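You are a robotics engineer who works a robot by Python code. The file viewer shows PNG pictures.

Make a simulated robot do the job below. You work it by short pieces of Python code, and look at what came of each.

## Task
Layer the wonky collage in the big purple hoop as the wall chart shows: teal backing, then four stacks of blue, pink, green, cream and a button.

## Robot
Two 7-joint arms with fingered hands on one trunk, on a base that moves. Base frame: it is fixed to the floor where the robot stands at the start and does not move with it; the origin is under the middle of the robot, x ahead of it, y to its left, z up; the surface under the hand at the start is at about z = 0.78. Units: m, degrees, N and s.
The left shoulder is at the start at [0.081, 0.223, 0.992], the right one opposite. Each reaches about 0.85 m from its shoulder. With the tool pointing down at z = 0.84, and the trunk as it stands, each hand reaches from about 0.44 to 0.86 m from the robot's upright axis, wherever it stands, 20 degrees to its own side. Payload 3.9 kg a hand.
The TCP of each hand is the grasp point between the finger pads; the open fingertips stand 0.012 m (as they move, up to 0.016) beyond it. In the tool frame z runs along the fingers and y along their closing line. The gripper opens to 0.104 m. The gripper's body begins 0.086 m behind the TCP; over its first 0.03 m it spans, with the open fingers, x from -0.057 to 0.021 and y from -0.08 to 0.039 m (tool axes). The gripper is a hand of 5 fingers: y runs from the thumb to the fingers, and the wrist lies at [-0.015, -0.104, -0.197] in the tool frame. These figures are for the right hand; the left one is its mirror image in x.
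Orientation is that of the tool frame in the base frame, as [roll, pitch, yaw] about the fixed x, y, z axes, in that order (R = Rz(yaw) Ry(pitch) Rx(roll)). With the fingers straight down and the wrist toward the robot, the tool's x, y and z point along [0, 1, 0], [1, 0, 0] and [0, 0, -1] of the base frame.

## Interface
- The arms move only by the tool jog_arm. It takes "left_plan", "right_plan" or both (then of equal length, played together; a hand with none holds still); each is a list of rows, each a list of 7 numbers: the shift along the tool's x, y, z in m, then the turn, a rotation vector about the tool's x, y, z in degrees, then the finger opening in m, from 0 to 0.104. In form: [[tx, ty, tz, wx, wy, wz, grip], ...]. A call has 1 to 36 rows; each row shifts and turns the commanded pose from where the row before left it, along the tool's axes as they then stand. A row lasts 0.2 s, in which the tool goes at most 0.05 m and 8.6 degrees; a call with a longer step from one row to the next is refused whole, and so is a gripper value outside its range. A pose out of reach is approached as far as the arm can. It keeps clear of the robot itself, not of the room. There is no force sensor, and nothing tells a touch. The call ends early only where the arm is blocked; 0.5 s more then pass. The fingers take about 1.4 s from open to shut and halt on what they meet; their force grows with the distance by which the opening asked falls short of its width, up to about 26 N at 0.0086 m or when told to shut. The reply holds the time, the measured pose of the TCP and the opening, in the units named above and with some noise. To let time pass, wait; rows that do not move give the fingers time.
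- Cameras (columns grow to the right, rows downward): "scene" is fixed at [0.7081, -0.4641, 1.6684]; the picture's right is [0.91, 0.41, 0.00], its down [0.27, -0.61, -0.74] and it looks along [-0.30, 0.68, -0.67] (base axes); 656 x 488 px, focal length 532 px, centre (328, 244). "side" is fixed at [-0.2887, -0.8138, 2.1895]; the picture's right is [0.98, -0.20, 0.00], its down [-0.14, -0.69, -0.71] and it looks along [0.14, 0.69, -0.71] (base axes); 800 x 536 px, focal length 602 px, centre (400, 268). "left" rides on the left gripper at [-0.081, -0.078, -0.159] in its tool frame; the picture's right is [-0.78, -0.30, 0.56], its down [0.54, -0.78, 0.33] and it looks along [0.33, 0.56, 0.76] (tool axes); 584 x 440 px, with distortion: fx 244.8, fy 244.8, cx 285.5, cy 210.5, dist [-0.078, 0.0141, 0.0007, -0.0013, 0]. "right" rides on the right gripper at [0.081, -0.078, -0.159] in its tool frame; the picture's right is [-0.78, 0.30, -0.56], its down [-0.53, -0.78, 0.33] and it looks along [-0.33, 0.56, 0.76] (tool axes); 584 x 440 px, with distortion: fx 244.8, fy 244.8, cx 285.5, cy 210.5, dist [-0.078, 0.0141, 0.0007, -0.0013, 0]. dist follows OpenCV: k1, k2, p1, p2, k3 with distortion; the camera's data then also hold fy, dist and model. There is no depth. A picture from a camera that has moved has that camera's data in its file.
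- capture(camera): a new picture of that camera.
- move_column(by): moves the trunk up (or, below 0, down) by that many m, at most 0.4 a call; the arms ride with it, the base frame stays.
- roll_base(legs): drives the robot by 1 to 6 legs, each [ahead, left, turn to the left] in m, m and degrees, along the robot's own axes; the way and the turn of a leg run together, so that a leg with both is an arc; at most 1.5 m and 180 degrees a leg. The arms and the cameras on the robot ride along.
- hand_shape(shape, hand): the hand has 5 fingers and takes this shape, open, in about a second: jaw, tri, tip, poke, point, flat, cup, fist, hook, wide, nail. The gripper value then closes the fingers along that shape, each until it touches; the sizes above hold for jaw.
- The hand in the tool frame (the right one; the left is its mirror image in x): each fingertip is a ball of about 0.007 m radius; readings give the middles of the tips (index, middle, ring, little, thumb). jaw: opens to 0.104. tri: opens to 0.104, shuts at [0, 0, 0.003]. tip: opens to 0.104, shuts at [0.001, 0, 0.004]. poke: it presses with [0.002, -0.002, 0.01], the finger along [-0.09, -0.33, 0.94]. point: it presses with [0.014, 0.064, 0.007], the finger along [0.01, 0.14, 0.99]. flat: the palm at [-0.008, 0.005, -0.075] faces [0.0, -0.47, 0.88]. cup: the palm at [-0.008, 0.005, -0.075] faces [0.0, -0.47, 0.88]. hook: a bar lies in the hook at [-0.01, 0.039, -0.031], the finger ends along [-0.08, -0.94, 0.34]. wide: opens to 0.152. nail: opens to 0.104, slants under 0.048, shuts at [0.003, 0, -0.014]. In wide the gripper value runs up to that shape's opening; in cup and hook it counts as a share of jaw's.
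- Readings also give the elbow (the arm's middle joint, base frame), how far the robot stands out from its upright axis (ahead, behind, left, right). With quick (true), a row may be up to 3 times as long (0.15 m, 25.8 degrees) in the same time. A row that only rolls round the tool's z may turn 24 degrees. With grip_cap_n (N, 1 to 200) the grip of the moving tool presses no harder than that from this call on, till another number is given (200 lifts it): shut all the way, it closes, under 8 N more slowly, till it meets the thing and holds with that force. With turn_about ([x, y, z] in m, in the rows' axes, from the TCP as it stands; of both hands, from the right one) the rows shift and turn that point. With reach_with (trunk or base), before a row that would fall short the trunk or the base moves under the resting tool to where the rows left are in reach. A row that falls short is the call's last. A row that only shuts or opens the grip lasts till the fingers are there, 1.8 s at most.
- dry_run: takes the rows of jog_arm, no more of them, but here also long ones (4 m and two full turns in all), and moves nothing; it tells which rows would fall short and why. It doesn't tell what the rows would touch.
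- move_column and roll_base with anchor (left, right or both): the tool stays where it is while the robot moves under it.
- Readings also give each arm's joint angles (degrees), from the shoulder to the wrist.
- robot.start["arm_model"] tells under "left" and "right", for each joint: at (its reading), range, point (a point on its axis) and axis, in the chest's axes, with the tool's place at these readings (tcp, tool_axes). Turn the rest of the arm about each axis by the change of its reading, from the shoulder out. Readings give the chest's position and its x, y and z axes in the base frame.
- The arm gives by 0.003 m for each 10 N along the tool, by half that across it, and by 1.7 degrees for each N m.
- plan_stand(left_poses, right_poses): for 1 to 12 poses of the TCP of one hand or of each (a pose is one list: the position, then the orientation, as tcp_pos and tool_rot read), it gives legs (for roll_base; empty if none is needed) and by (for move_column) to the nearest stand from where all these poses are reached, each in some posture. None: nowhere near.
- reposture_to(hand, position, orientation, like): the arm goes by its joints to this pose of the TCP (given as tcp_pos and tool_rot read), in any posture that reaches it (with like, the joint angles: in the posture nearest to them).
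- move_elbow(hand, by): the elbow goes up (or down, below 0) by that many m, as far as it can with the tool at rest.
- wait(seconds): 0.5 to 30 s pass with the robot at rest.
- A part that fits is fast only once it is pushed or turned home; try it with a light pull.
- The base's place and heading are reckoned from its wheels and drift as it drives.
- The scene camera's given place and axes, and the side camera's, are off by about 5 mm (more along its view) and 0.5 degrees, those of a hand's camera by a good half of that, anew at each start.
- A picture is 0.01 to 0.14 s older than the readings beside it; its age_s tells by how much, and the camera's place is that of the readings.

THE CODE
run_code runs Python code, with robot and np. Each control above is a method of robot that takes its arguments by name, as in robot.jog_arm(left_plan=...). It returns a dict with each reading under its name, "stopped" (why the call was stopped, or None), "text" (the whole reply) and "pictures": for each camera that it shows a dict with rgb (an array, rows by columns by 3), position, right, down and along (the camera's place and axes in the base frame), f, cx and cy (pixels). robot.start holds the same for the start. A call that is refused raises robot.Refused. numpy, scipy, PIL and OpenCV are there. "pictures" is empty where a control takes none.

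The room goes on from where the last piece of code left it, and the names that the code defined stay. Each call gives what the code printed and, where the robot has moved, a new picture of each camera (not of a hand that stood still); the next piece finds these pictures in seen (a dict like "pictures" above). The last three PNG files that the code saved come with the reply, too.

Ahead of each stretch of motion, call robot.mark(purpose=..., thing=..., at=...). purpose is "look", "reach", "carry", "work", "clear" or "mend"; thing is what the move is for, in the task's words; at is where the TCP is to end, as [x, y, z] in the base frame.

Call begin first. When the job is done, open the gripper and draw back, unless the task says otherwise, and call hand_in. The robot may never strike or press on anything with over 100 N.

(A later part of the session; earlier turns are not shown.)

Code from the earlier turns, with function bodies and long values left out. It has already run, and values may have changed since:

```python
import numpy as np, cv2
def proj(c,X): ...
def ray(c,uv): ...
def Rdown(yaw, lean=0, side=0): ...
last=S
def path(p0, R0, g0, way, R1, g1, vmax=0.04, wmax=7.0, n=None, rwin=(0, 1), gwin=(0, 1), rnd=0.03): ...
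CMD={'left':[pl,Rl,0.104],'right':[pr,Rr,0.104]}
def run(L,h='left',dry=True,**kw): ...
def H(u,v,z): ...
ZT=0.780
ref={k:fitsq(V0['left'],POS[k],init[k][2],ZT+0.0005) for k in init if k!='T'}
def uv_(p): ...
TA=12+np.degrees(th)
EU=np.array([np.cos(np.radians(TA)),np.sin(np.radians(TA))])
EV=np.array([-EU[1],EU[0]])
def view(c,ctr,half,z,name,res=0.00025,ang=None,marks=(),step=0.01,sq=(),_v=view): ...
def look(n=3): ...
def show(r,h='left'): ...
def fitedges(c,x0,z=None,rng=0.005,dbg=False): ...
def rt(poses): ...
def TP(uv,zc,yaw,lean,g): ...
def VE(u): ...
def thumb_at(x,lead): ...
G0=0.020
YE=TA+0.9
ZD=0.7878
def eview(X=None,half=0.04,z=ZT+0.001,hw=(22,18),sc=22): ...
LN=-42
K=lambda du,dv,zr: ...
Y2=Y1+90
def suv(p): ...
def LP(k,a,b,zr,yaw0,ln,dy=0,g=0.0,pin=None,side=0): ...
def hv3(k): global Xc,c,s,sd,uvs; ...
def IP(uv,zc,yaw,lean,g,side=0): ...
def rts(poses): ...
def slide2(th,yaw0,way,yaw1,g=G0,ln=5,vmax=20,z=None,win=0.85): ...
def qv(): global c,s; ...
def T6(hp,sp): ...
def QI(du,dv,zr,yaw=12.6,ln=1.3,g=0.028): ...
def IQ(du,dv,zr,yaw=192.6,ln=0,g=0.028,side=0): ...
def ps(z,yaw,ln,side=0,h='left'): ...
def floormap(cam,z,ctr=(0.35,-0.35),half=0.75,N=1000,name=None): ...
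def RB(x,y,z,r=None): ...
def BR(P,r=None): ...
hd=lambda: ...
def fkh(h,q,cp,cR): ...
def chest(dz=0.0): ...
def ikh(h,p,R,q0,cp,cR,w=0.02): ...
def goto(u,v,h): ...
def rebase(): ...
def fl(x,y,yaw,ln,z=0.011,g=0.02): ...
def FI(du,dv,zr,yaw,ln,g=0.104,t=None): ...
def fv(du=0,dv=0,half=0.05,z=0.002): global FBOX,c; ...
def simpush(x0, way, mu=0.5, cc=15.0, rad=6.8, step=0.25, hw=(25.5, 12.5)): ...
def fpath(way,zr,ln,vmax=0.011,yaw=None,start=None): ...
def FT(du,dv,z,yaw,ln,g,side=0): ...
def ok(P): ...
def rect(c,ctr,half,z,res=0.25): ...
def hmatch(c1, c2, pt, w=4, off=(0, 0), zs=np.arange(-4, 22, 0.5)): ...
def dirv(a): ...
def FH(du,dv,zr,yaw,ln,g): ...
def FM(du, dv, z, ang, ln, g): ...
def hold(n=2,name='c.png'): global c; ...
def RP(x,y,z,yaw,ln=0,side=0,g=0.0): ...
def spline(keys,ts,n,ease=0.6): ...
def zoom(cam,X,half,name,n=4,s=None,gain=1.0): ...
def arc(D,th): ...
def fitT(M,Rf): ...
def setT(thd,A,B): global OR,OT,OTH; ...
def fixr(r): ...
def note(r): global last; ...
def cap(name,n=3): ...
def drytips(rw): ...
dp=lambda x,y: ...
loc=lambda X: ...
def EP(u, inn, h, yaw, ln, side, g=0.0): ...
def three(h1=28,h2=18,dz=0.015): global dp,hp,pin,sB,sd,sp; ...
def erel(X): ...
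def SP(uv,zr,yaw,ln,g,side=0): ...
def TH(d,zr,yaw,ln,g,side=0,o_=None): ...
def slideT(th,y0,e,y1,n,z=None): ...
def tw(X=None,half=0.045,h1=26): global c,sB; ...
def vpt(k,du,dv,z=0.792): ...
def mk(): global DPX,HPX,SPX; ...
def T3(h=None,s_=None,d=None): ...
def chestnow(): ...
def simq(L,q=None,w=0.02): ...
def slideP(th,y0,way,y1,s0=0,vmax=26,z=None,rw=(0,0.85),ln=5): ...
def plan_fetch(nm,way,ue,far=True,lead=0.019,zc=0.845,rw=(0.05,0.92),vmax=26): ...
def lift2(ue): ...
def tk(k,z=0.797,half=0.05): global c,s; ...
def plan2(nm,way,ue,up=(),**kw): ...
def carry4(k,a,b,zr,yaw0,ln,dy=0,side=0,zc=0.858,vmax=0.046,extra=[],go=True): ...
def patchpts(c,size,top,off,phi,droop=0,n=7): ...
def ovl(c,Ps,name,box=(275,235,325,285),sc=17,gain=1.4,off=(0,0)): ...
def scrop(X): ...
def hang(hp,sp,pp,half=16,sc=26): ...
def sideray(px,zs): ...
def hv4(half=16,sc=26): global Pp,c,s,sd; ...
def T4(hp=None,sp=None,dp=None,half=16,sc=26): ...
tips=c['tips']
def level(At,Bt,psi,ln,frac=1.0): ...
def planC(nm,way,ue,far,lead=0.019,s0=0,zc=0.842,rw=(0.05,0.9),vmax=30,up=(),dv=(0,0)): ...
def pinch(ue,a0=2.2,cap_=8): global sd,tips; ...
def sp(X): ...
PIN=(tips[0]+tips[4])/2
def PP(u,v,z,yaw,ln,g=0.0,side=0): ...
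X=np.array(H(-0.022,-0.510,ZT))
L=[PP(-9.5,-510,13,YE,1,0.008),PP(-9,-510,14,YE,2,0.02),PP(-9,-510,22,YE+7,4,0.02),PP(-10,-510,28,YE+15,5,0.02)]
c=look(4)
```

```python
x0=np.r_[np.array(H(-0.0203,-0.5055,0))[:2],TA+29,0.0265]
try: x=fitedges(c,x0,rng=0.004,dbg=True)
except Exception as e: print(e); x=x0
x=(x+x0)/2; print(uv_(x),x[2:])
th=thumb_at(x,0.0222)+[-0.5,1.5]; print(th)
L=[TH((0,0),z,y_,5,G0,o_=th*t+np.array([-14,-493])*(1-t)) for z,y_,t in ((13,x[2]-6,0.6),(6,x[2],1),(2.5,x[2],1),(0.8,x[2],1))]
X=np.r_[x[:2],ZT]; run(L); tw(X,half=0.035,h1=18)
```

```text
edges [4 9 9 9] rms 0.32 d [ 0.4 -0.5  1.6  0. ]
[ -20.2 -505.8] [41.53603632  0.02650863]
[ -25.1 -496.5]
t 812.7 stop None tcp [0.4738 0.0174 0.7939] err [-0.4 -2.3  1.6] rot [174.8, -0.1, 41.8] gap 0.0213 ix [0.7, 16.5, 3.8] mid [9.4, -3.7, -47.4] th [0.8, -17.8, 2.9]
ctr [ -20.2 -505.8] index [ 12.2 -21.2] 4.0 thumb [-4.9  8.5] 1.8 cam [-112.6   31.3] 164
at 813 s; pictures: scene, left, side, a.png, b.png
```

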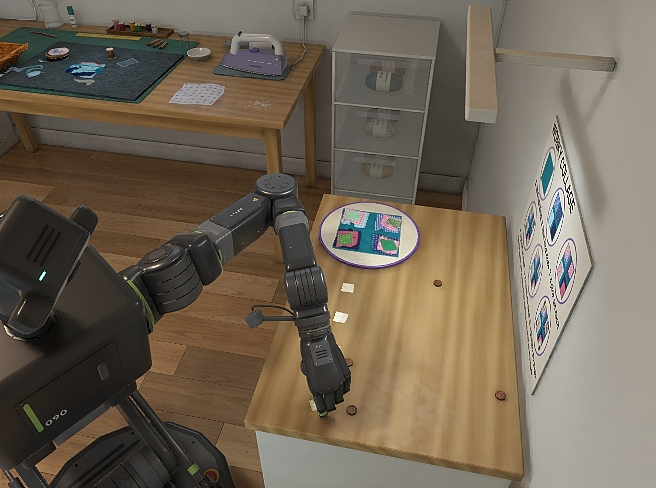

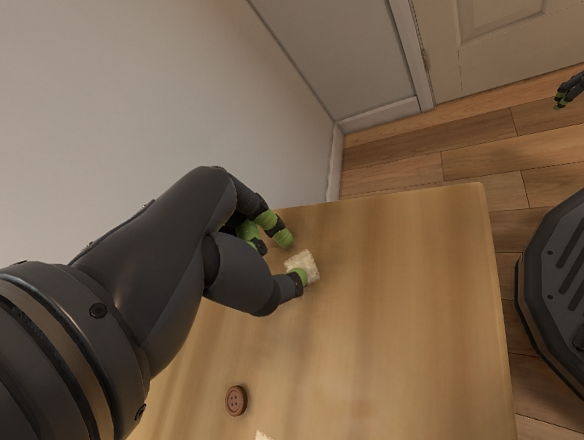

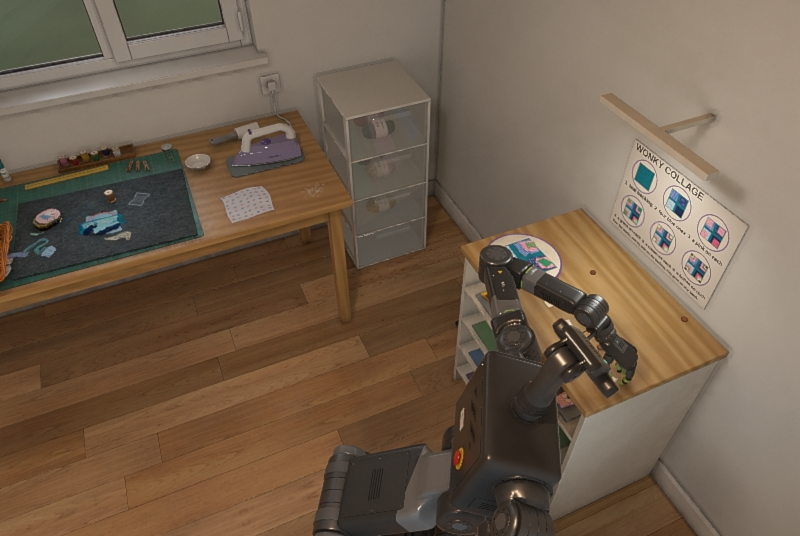

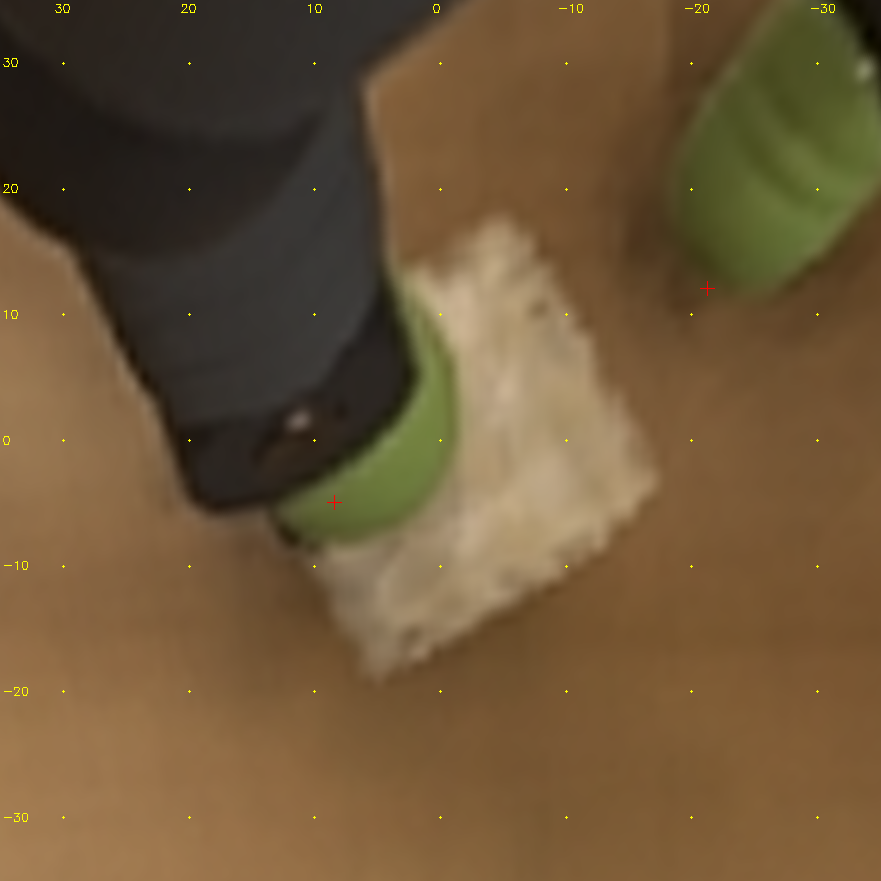

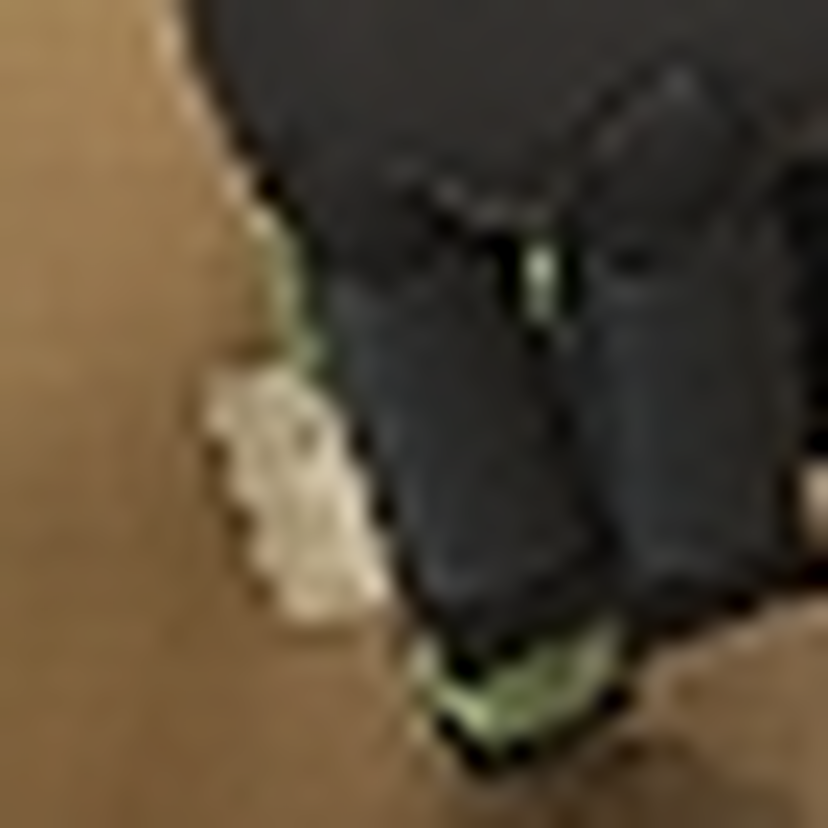

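```python
def tilt2(ue,v1=4,v0=27,l0=5):
    return [TP((ue,VE(ue)+v0-(v0-v1)*a),ZD,YE,l0+(LN-l0)*b,G0) for a,b in zip((0.22,0.45,0.65,0.82,0.94,1),(0.15,0.33,0.51,0.69,0.86,1))]
C=slideP(th,x[2],[(-18,VE(-18)+27)],YE,0,rw=(0,1)); D=tilt2(-18,4)
print(len(C)); run(C+D); c,s=eview(half=0.035)
```

```text
6
t 815.6 stop None tcp [ 0.4853 -0.0445  0.7767] err [-0.8 -0.6 -1.5] rot [-137.7, -0.1, 12.7] gap 0.0207 ix [0.7, 16.5, 3.8] mid [9.4, -3.7, -47.4] th [0.6, -18.3, 2.1]
thumb [ -17.7 -561.8] in from edge 3.3 z 8.2 | index [ -17.1 -586.4] -16.4
at 816 s; pictures: scene, left, side, a.png, b.png
```

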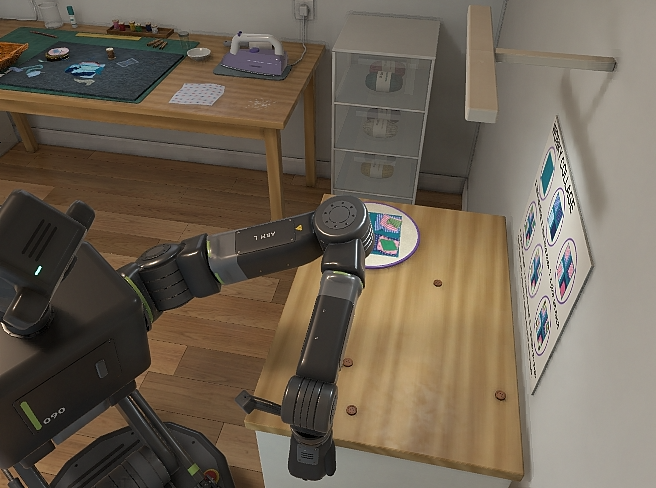

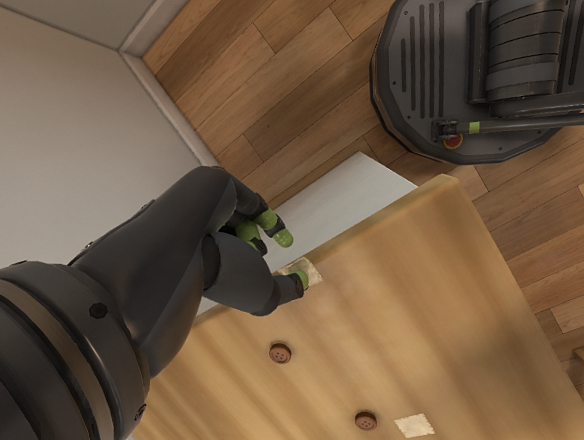

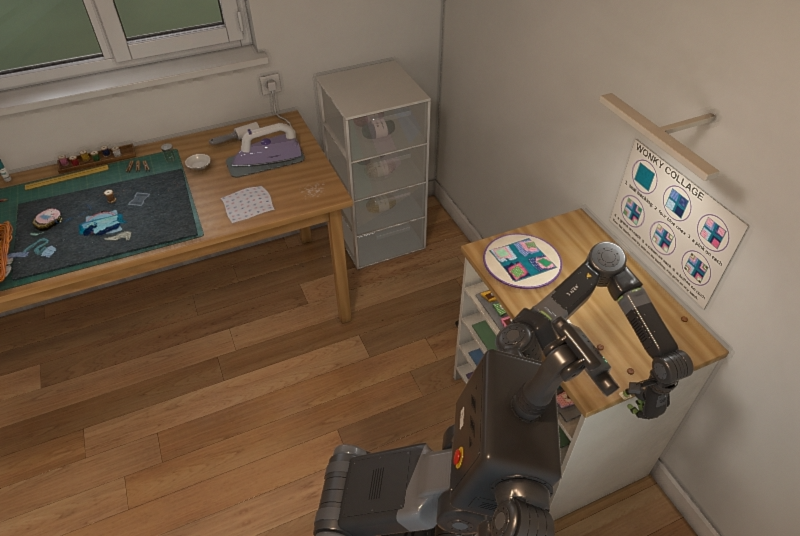

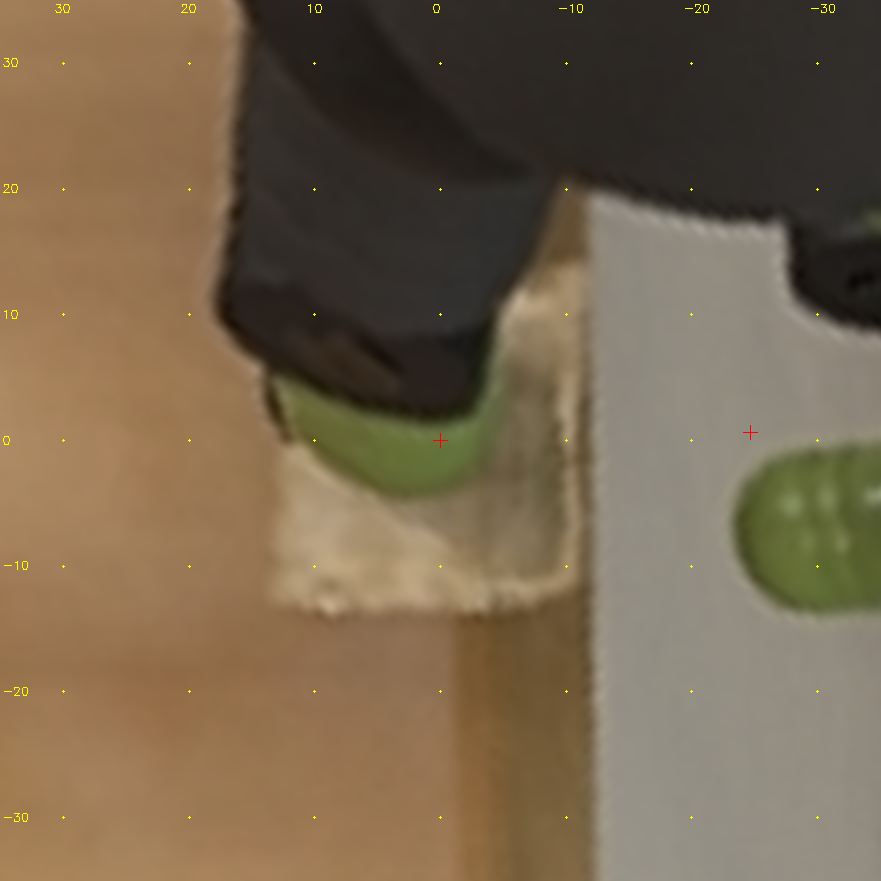

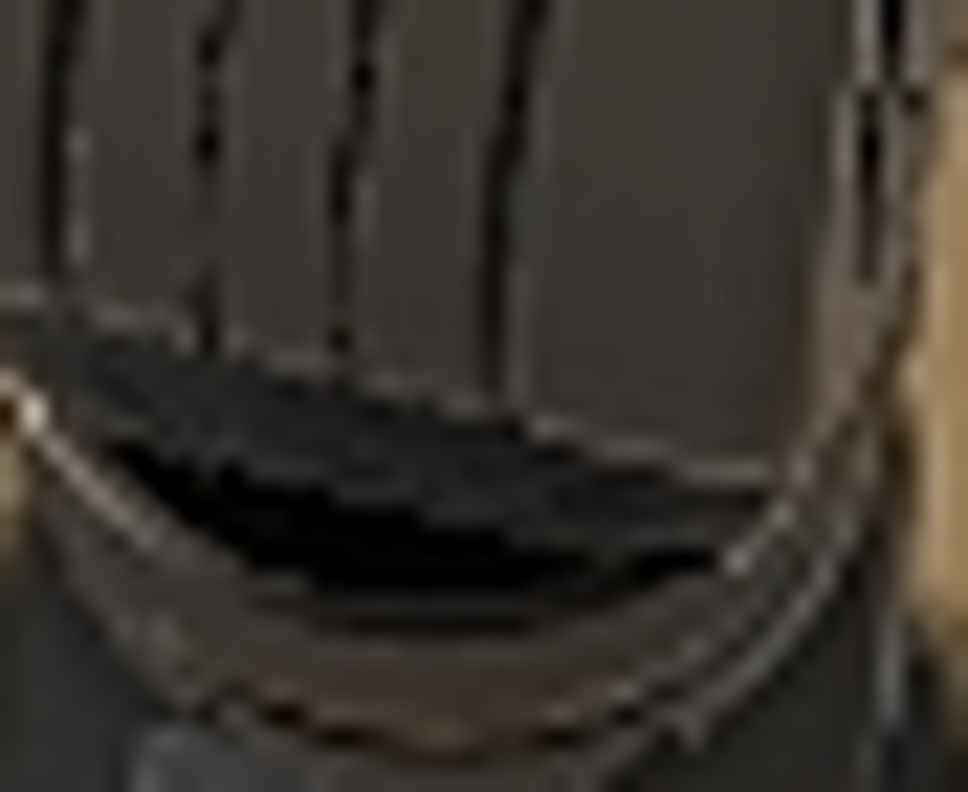

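```python
pinch(-18,2.5)
```

```text
t 817.8 stop None tcp [ 0.4806 -0.0196  0.8192] err [-0.2 -0.6 -1.6] rot [-138.0, 0.1, 12.7] gap 0.0 ix [-1.6, 3.9, 4.6] mid [9.4, -3.7, -47.4] th [1.0, -10.4, 4.0]
at 819 s; pictures: scene, left, side, c.png, a.png
```

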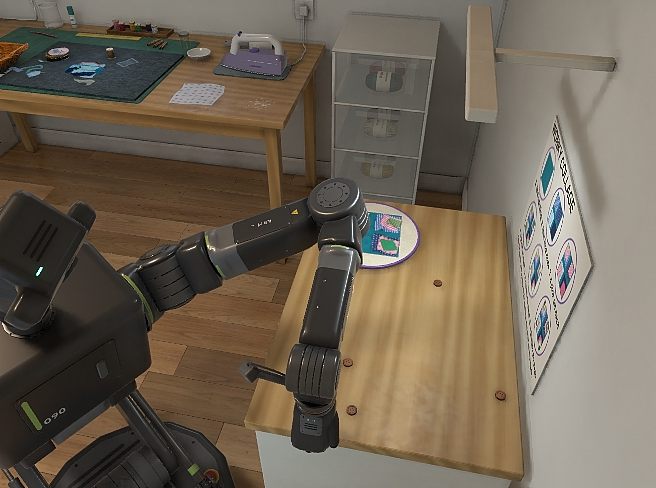

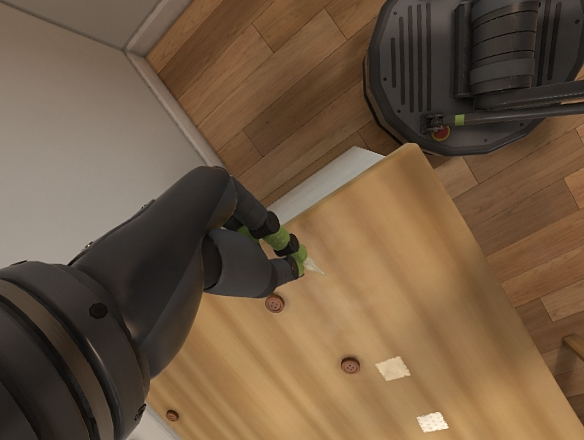

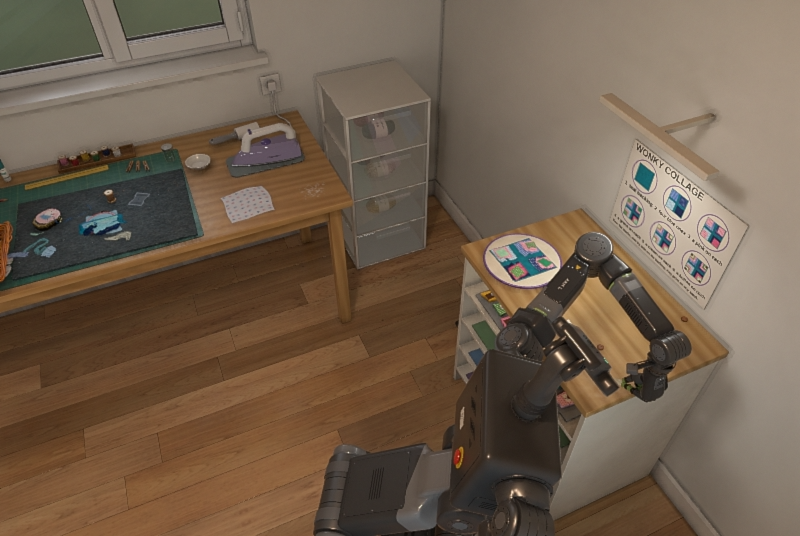

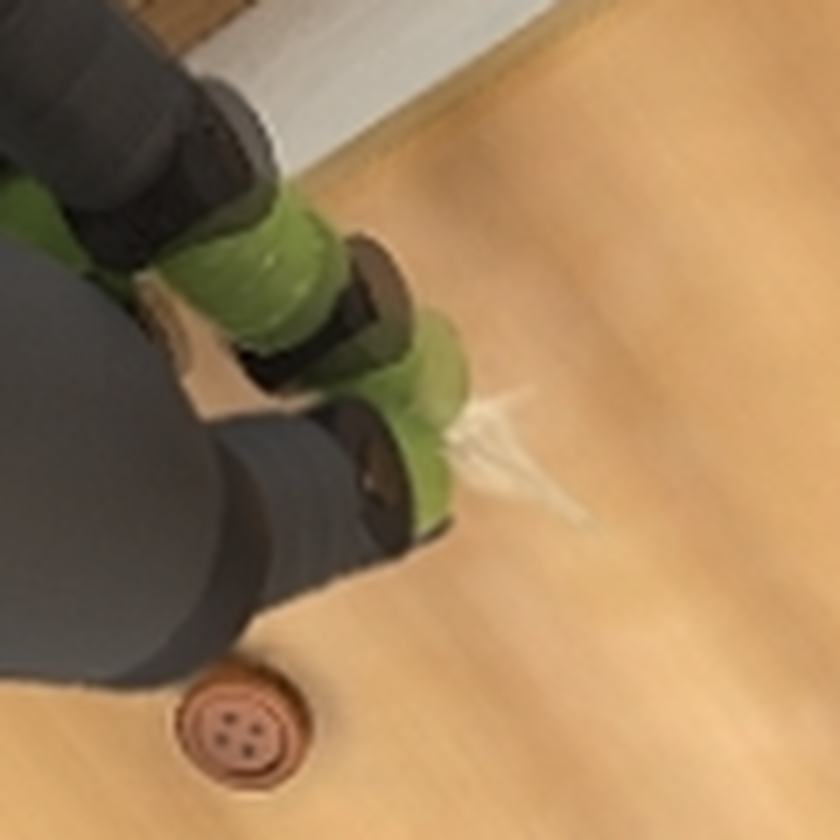

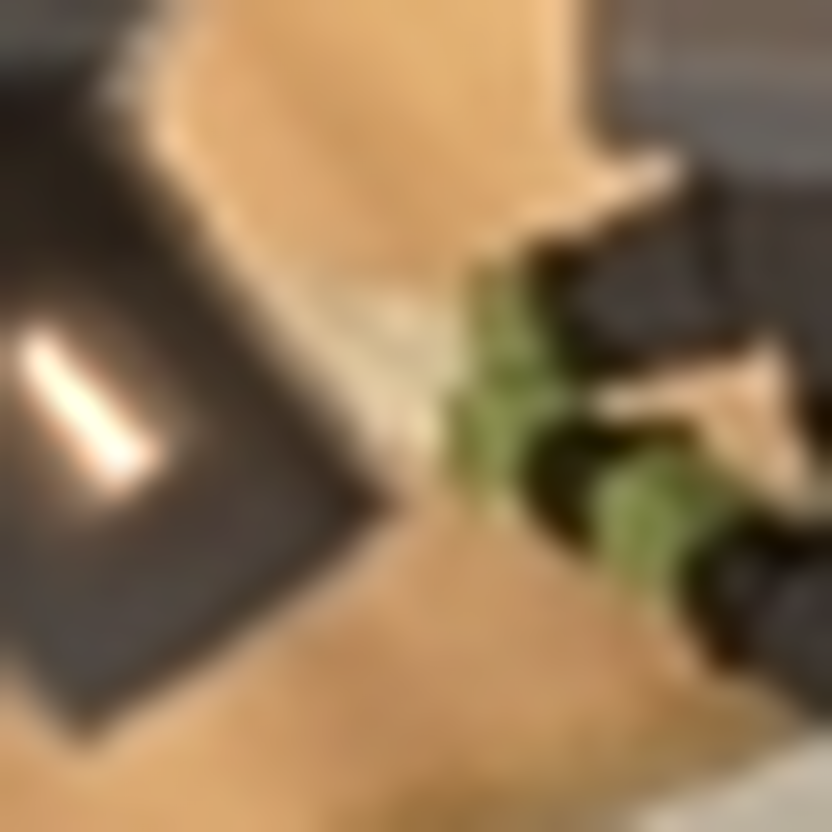

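```python
r=note(robot.wait(seconds=0.5)); show(r,'left'); hold(3); sd=zoom('side',c['tcp']-[0,0,0.01],16,'a.png',n=10,s=26,gain=1.3)
```

```text
t 819.5 stop None tcp [ 0.4807 -0.0199  0.819 ] err [-0.1 -0.9 -1.8] rot [-138.0, 0.2, 12.7] gap 0.0 ix [-7.2, -1.2, 3.8] mid [9.8, -2.4, -59.3] th [1.7, -9.5, 4.1]
at 820 s; pictures: scene, side, c.png, a.png
```

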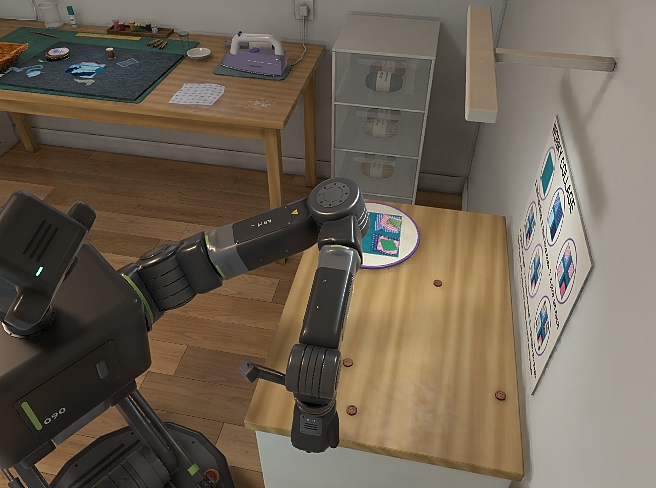

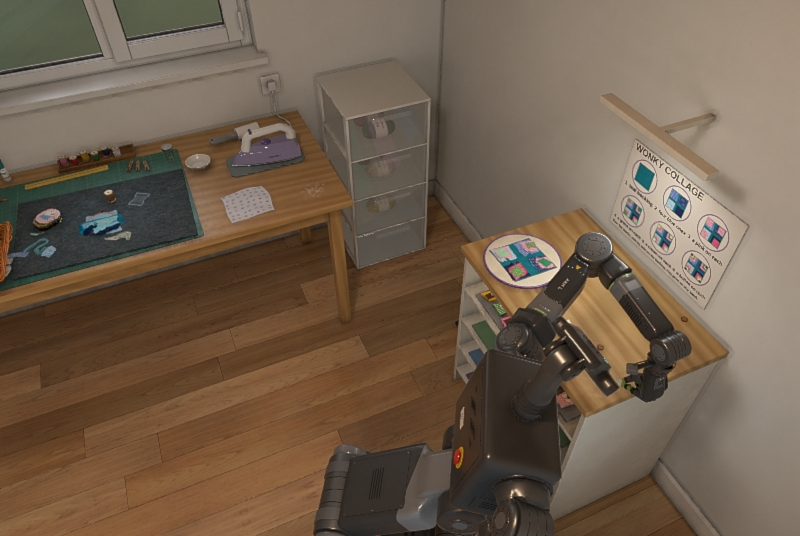

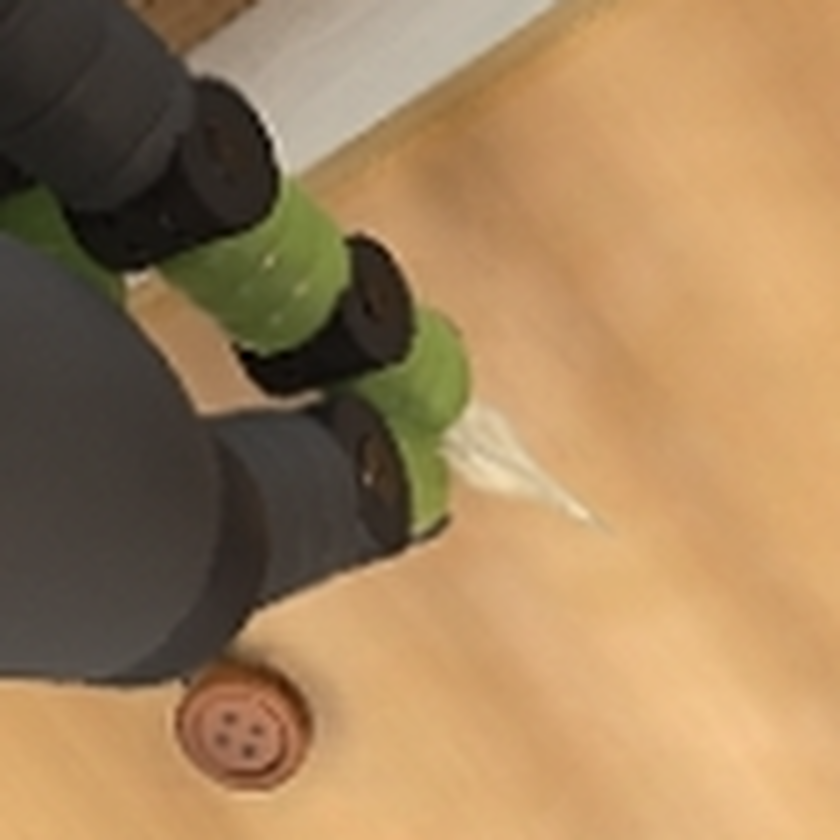

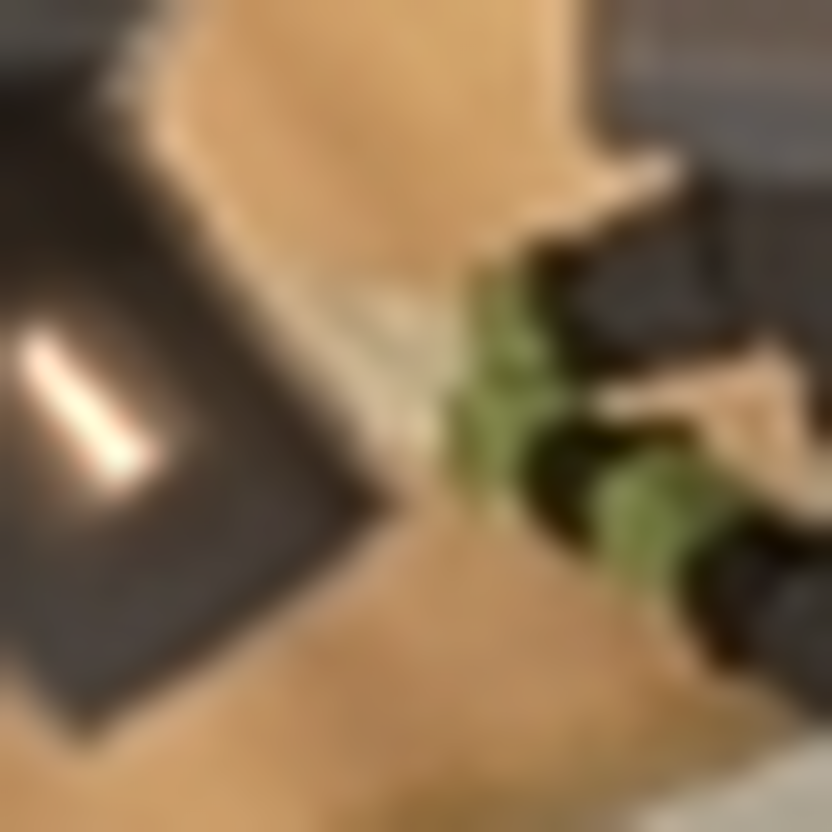

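```python
tips=np.array(last['left_fingertips']); PIN=(tips[0]+tips[4])/2; k='c1'
robot.mark(purpose='carry',thing='cream patch onto stack 1',at=[float(v) for v in LP(k,0,0,20,Y2,-35,0)[0]])
p,R,g=CMD['left']; e,R1,_=PP(-35,-165,62,Y2-5,-33); d=e[:2]-p[:2]; d/=np.linalg.norm(d)
L=path(p,R,g,[np.r_[p[:2]+0.04*d,0.84],e],R1,g,rwin=(0.05,1),vmax=0.045,wmax=7.8)
print(len(L),rt(L),[q[2] for q in simq(L)][::3]); run(L); hv4()
```

```text
16 OK [(107, 0), (107, -3), (107, 0), (106, 8), (106, 10), (106, 11)]
t 824.0 stop None tcp [0.3917 0.3583 0.8415] err [-0.1 -0.6 -0.9] rot [-146.8, 0.0, 97.5] gap 0.0 ix [-3.2, -2.2, 1.9] mid [8.4, -4.3, -47.2] th [6.1, -3.9, 1.5]
at 835 s; pictures: scene, left, side, c.png, a.png, b.png
```

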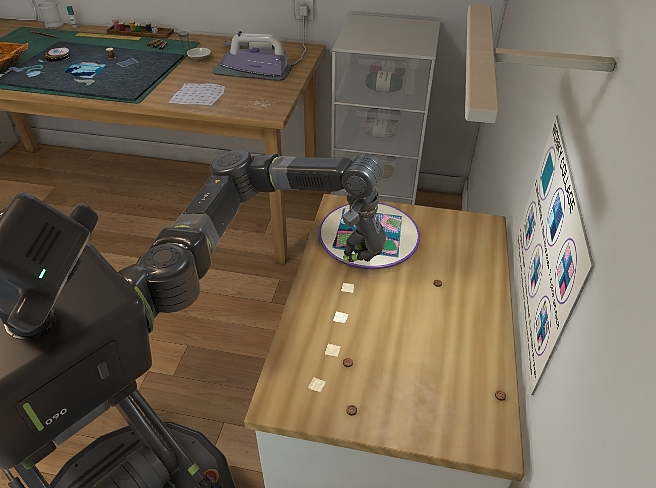

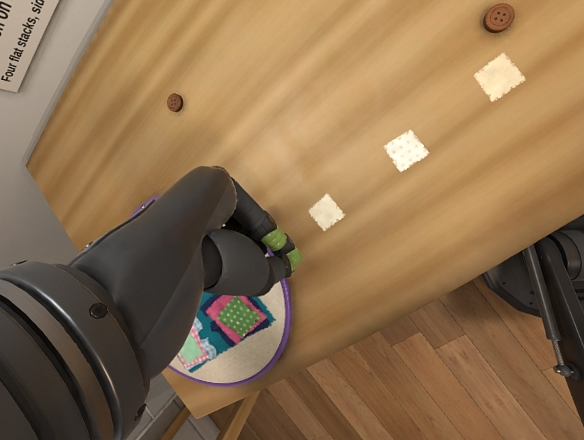

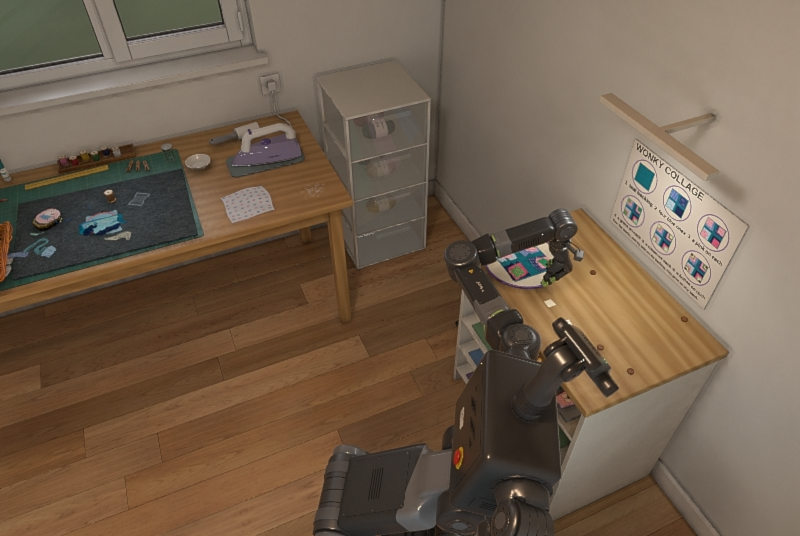

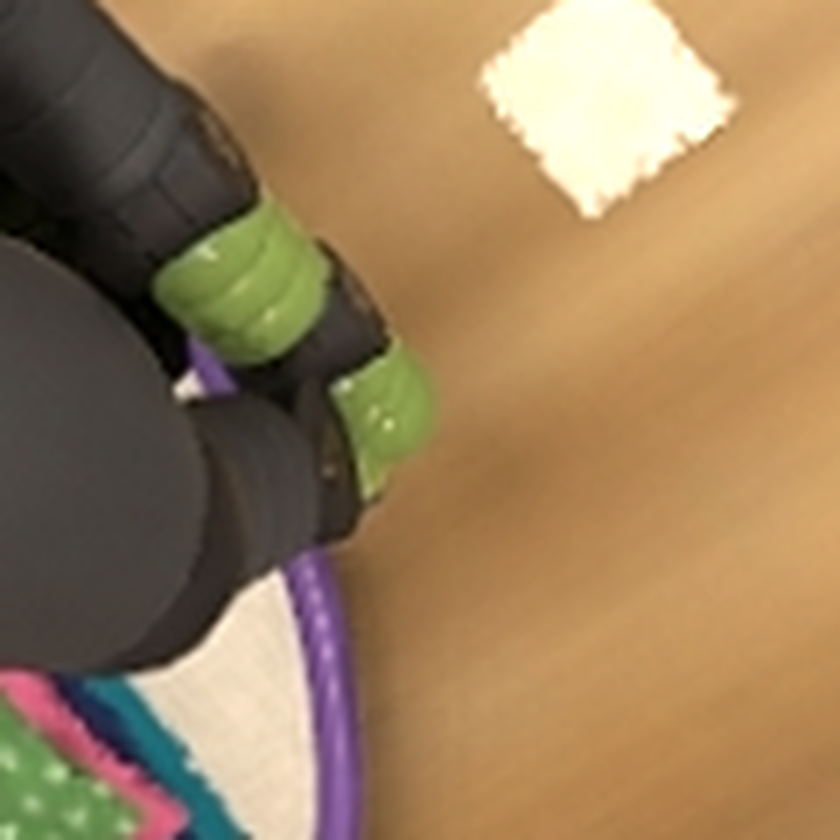

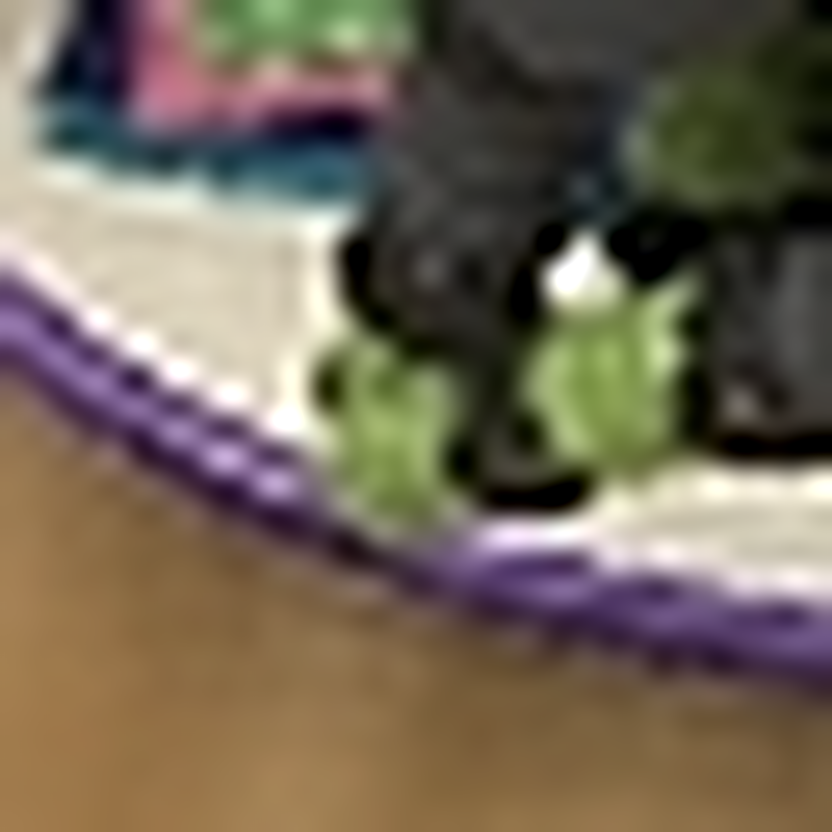

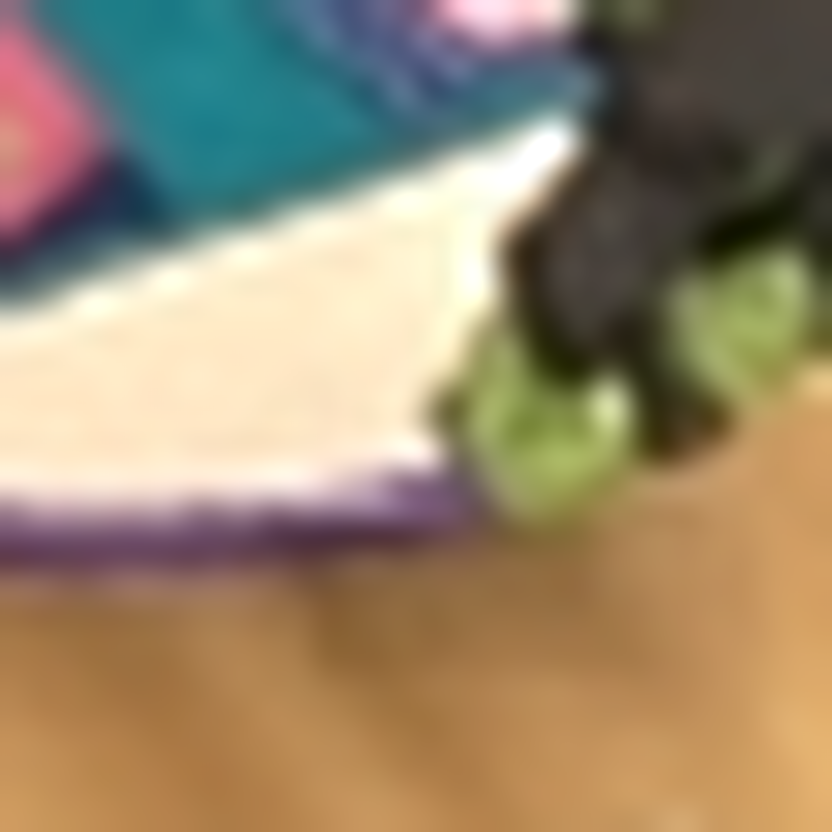

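```python
s=cap('scene',10); s.pop('all',None)
def scene_center(s,X0):
    q=proj(s,X0).round().astype(int); im=s['rgb'][q[1]-12:q[1]+13,q[0]-12:q[0]+13].astype(float)
    b=im[...,2]; w=np.clip((b-np.median(b)-15)/30,0,1); yy,xx=np.mgrid[-12:13,-12:13]
    uv=q+np.array([(w*xx).sum(),(w*yy).sum()])/w.sum(); r=ray(s,uv); return s['position']+r*(ZT-s['position'][2])/r[2],w.sum()
r_=ray(s,np.array([317.,385.])); X0=s['position']+r_*(ZT-s['position'][2])/r_[2]
Xs,n_=scene_center(s,X0); X3,n3_=scene_center(s,X0+np.r_[EV*0.09+EU*0.018,0]); off=ref['c3'][:2]-X3[:2]
print(uv_(Xs),n_,uv_(X3),n3_,off*1000,'->',uv_(Xs[:2]+off))
view(s,Xs,0.04,ZT,'a.png',res=0.04/400); Xn=np.r_[Xs[:2]+off,ZT]
```

```text
[ -33.1 -467.3] 166.96666666666667 [ -20.4 -380.7] 151.76666666666668 [2.89019204 4.43866011] -> [ -29.4 -463.5]
at 842 s; pictures: a.png
```

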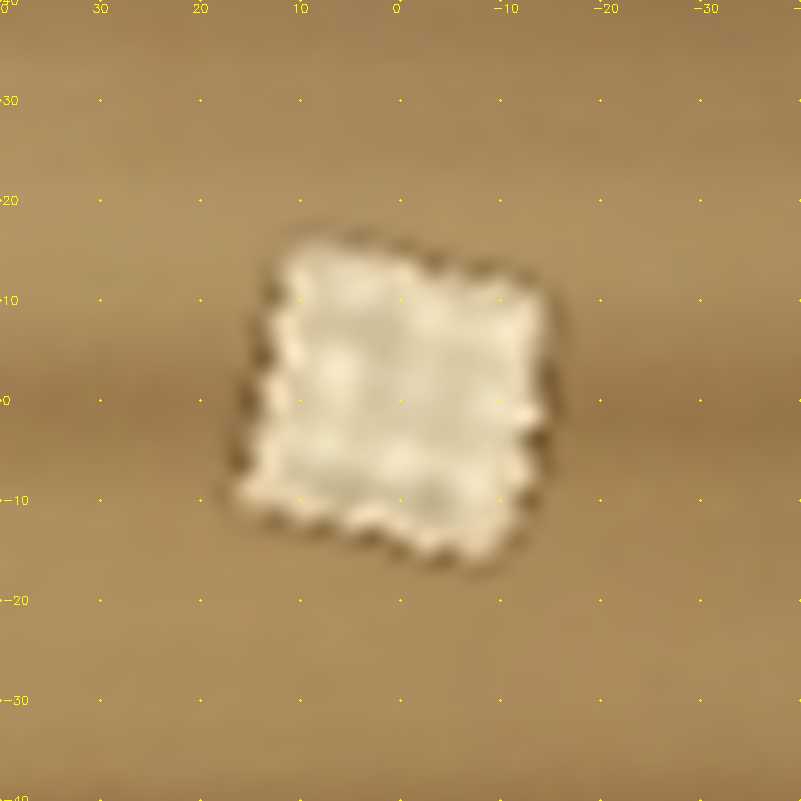

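```python
ref['c4']=np.r_[Xn[:2],TA-11,0.0265]
x=np.array(ref['c1'],float); x[2]+=90; th=thumb_at(x,0.0222)+[0.5,1.2]
p,R,g=CMD['left']; e=TH((0,0),7,x[2],5,G0,o_=th)
A=path(p,R,0.012,[np.r_[e[0][:2]*0.8+p[:2]*0.2,0.822],e[0]],e[1],G0,vmax=0.03,rwin=(0,0.9),wmax=8,gwin=(0,0.3))
B=[TH((0,0),z,x[2],5,G0,o_=th) for z in (2.5,0.8)]
C=slideP(th,x[2],[(95,-340),(104,-460),(105,VE(105)+27)],YE,0,rw=(0.25,0.92),vmax=32); D=tilt2(105,2.5)
print(len(A),len(C),rt(A+B+C)); print([q[2] for q in simq(A+B+C)][::3])
X=np.r_[x[:2],ZT]; robot.mark(purpose='reach',thing='cream patch',at=[float(v) for v in B[-1][0]])
run(A+B); tw(X,half=0.035,h1=18)
```

```text
8 24 OK
[(106, -6), (103, -26), (99, -39), (99, -40), (95, -48), (87, -61), (91, -56), (103, -29), (107, -3), (105, 20), (101, 36), (103, 29)]
t 847.1 stop None tcp [0.4176 0.3302 0.7933] err [ 1.4 -0.7  1. ] rot [175.1, 0.2, 102.7] gap 0.0199 ix [-0.4, 16.4, 4.4] mid [8.4, -4.3, -47.2] th [-0.4, -17.5, 2.6]
ctr [ -18.9 -196.5] index [26.4 -0.4] 3.2 thumb [-7.6 -1. ] 2.1 cam [-79.4 -81.8] 165
at 847 s; pictures: scene, left, side, a.png, b.png
```

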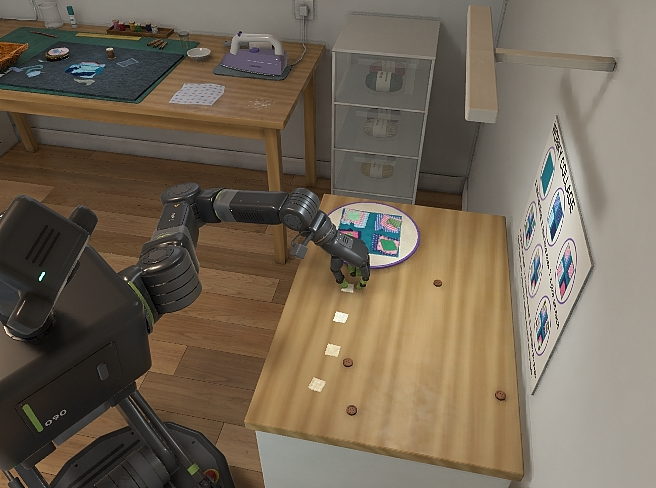

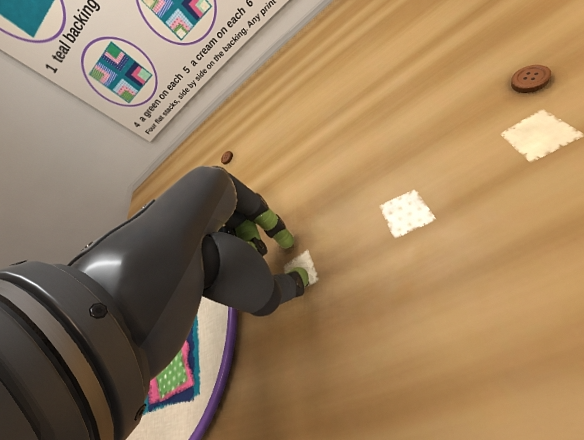

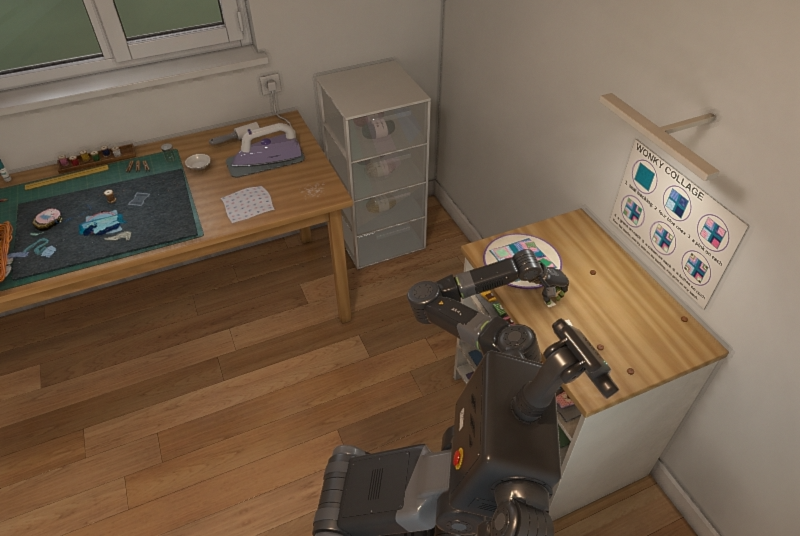

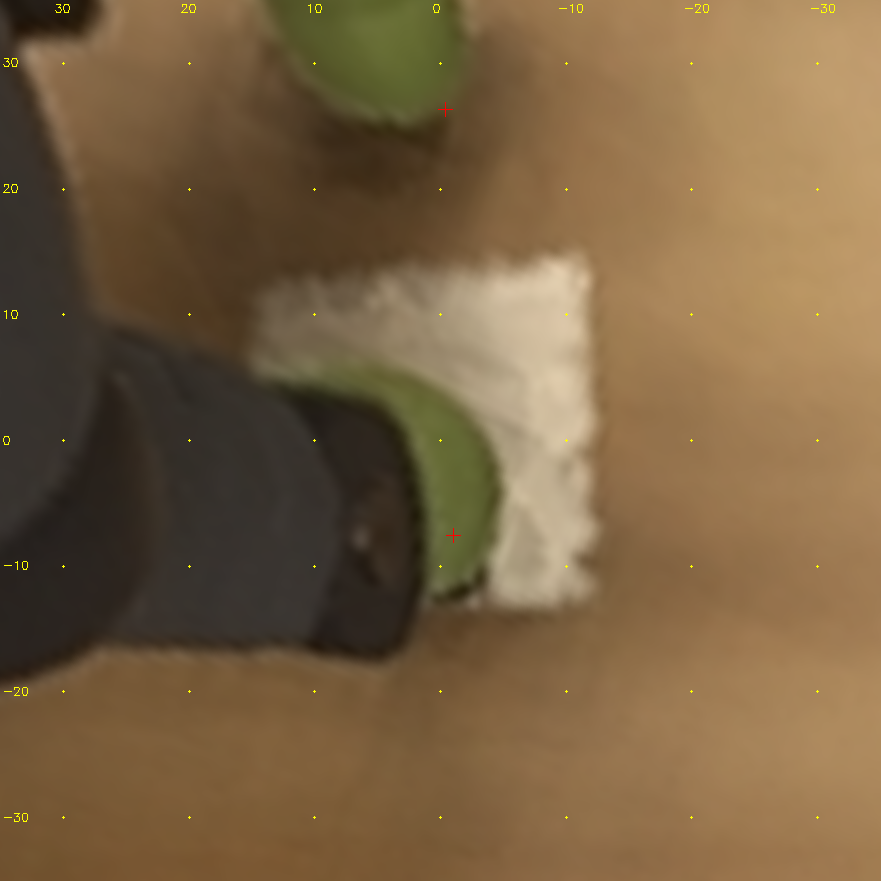

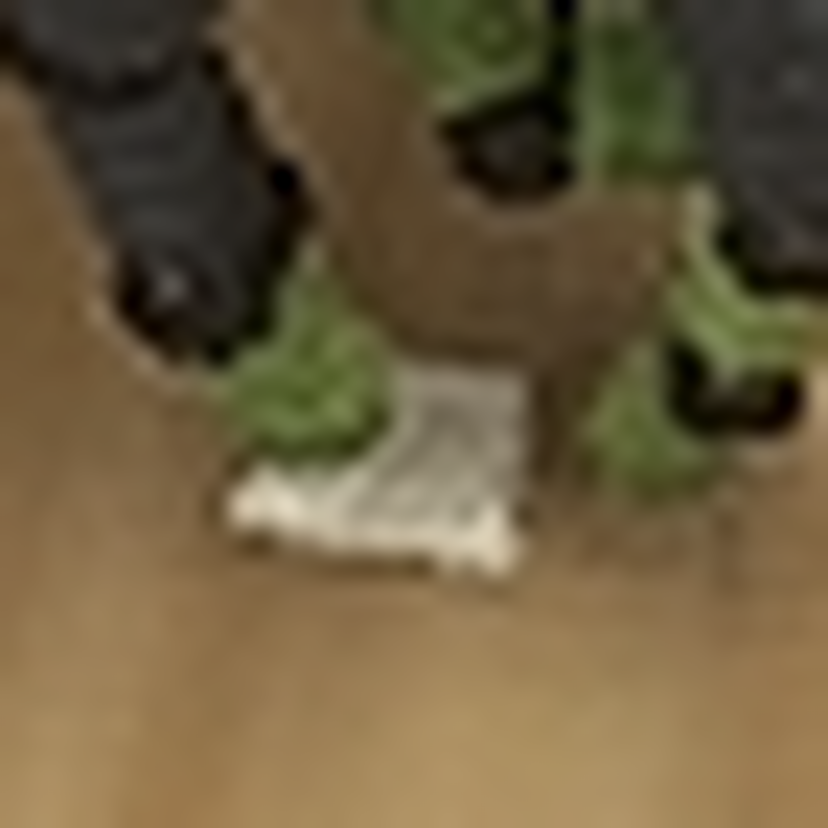

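```python
robot.mark(purpose='reach',thing='cream patch, slid to the table edge to pinch it',at=[float(v) for v in D[-1][0]])
run(C+D); c,s=eview(half=0.035)
```

```text
t 853.7 stop None tcp [ 0.6096 -0.0234  0.7785] err [ 3.2 -4.9  0.3] rot [-137.7, -0.1, 12.6] gap 0.0196 ix [-0.4, 16.4, 4.4] mid [8.4, -4.3, -47.2] th [-0.4, -17.5, 2.6]
thumb [ 106.6 -565.9] in from edge -2.7 z 8.9 | index [ 107.  -589.8] -15.2
at 854 s; pictures: scene, left, side, a.png, b.png
```

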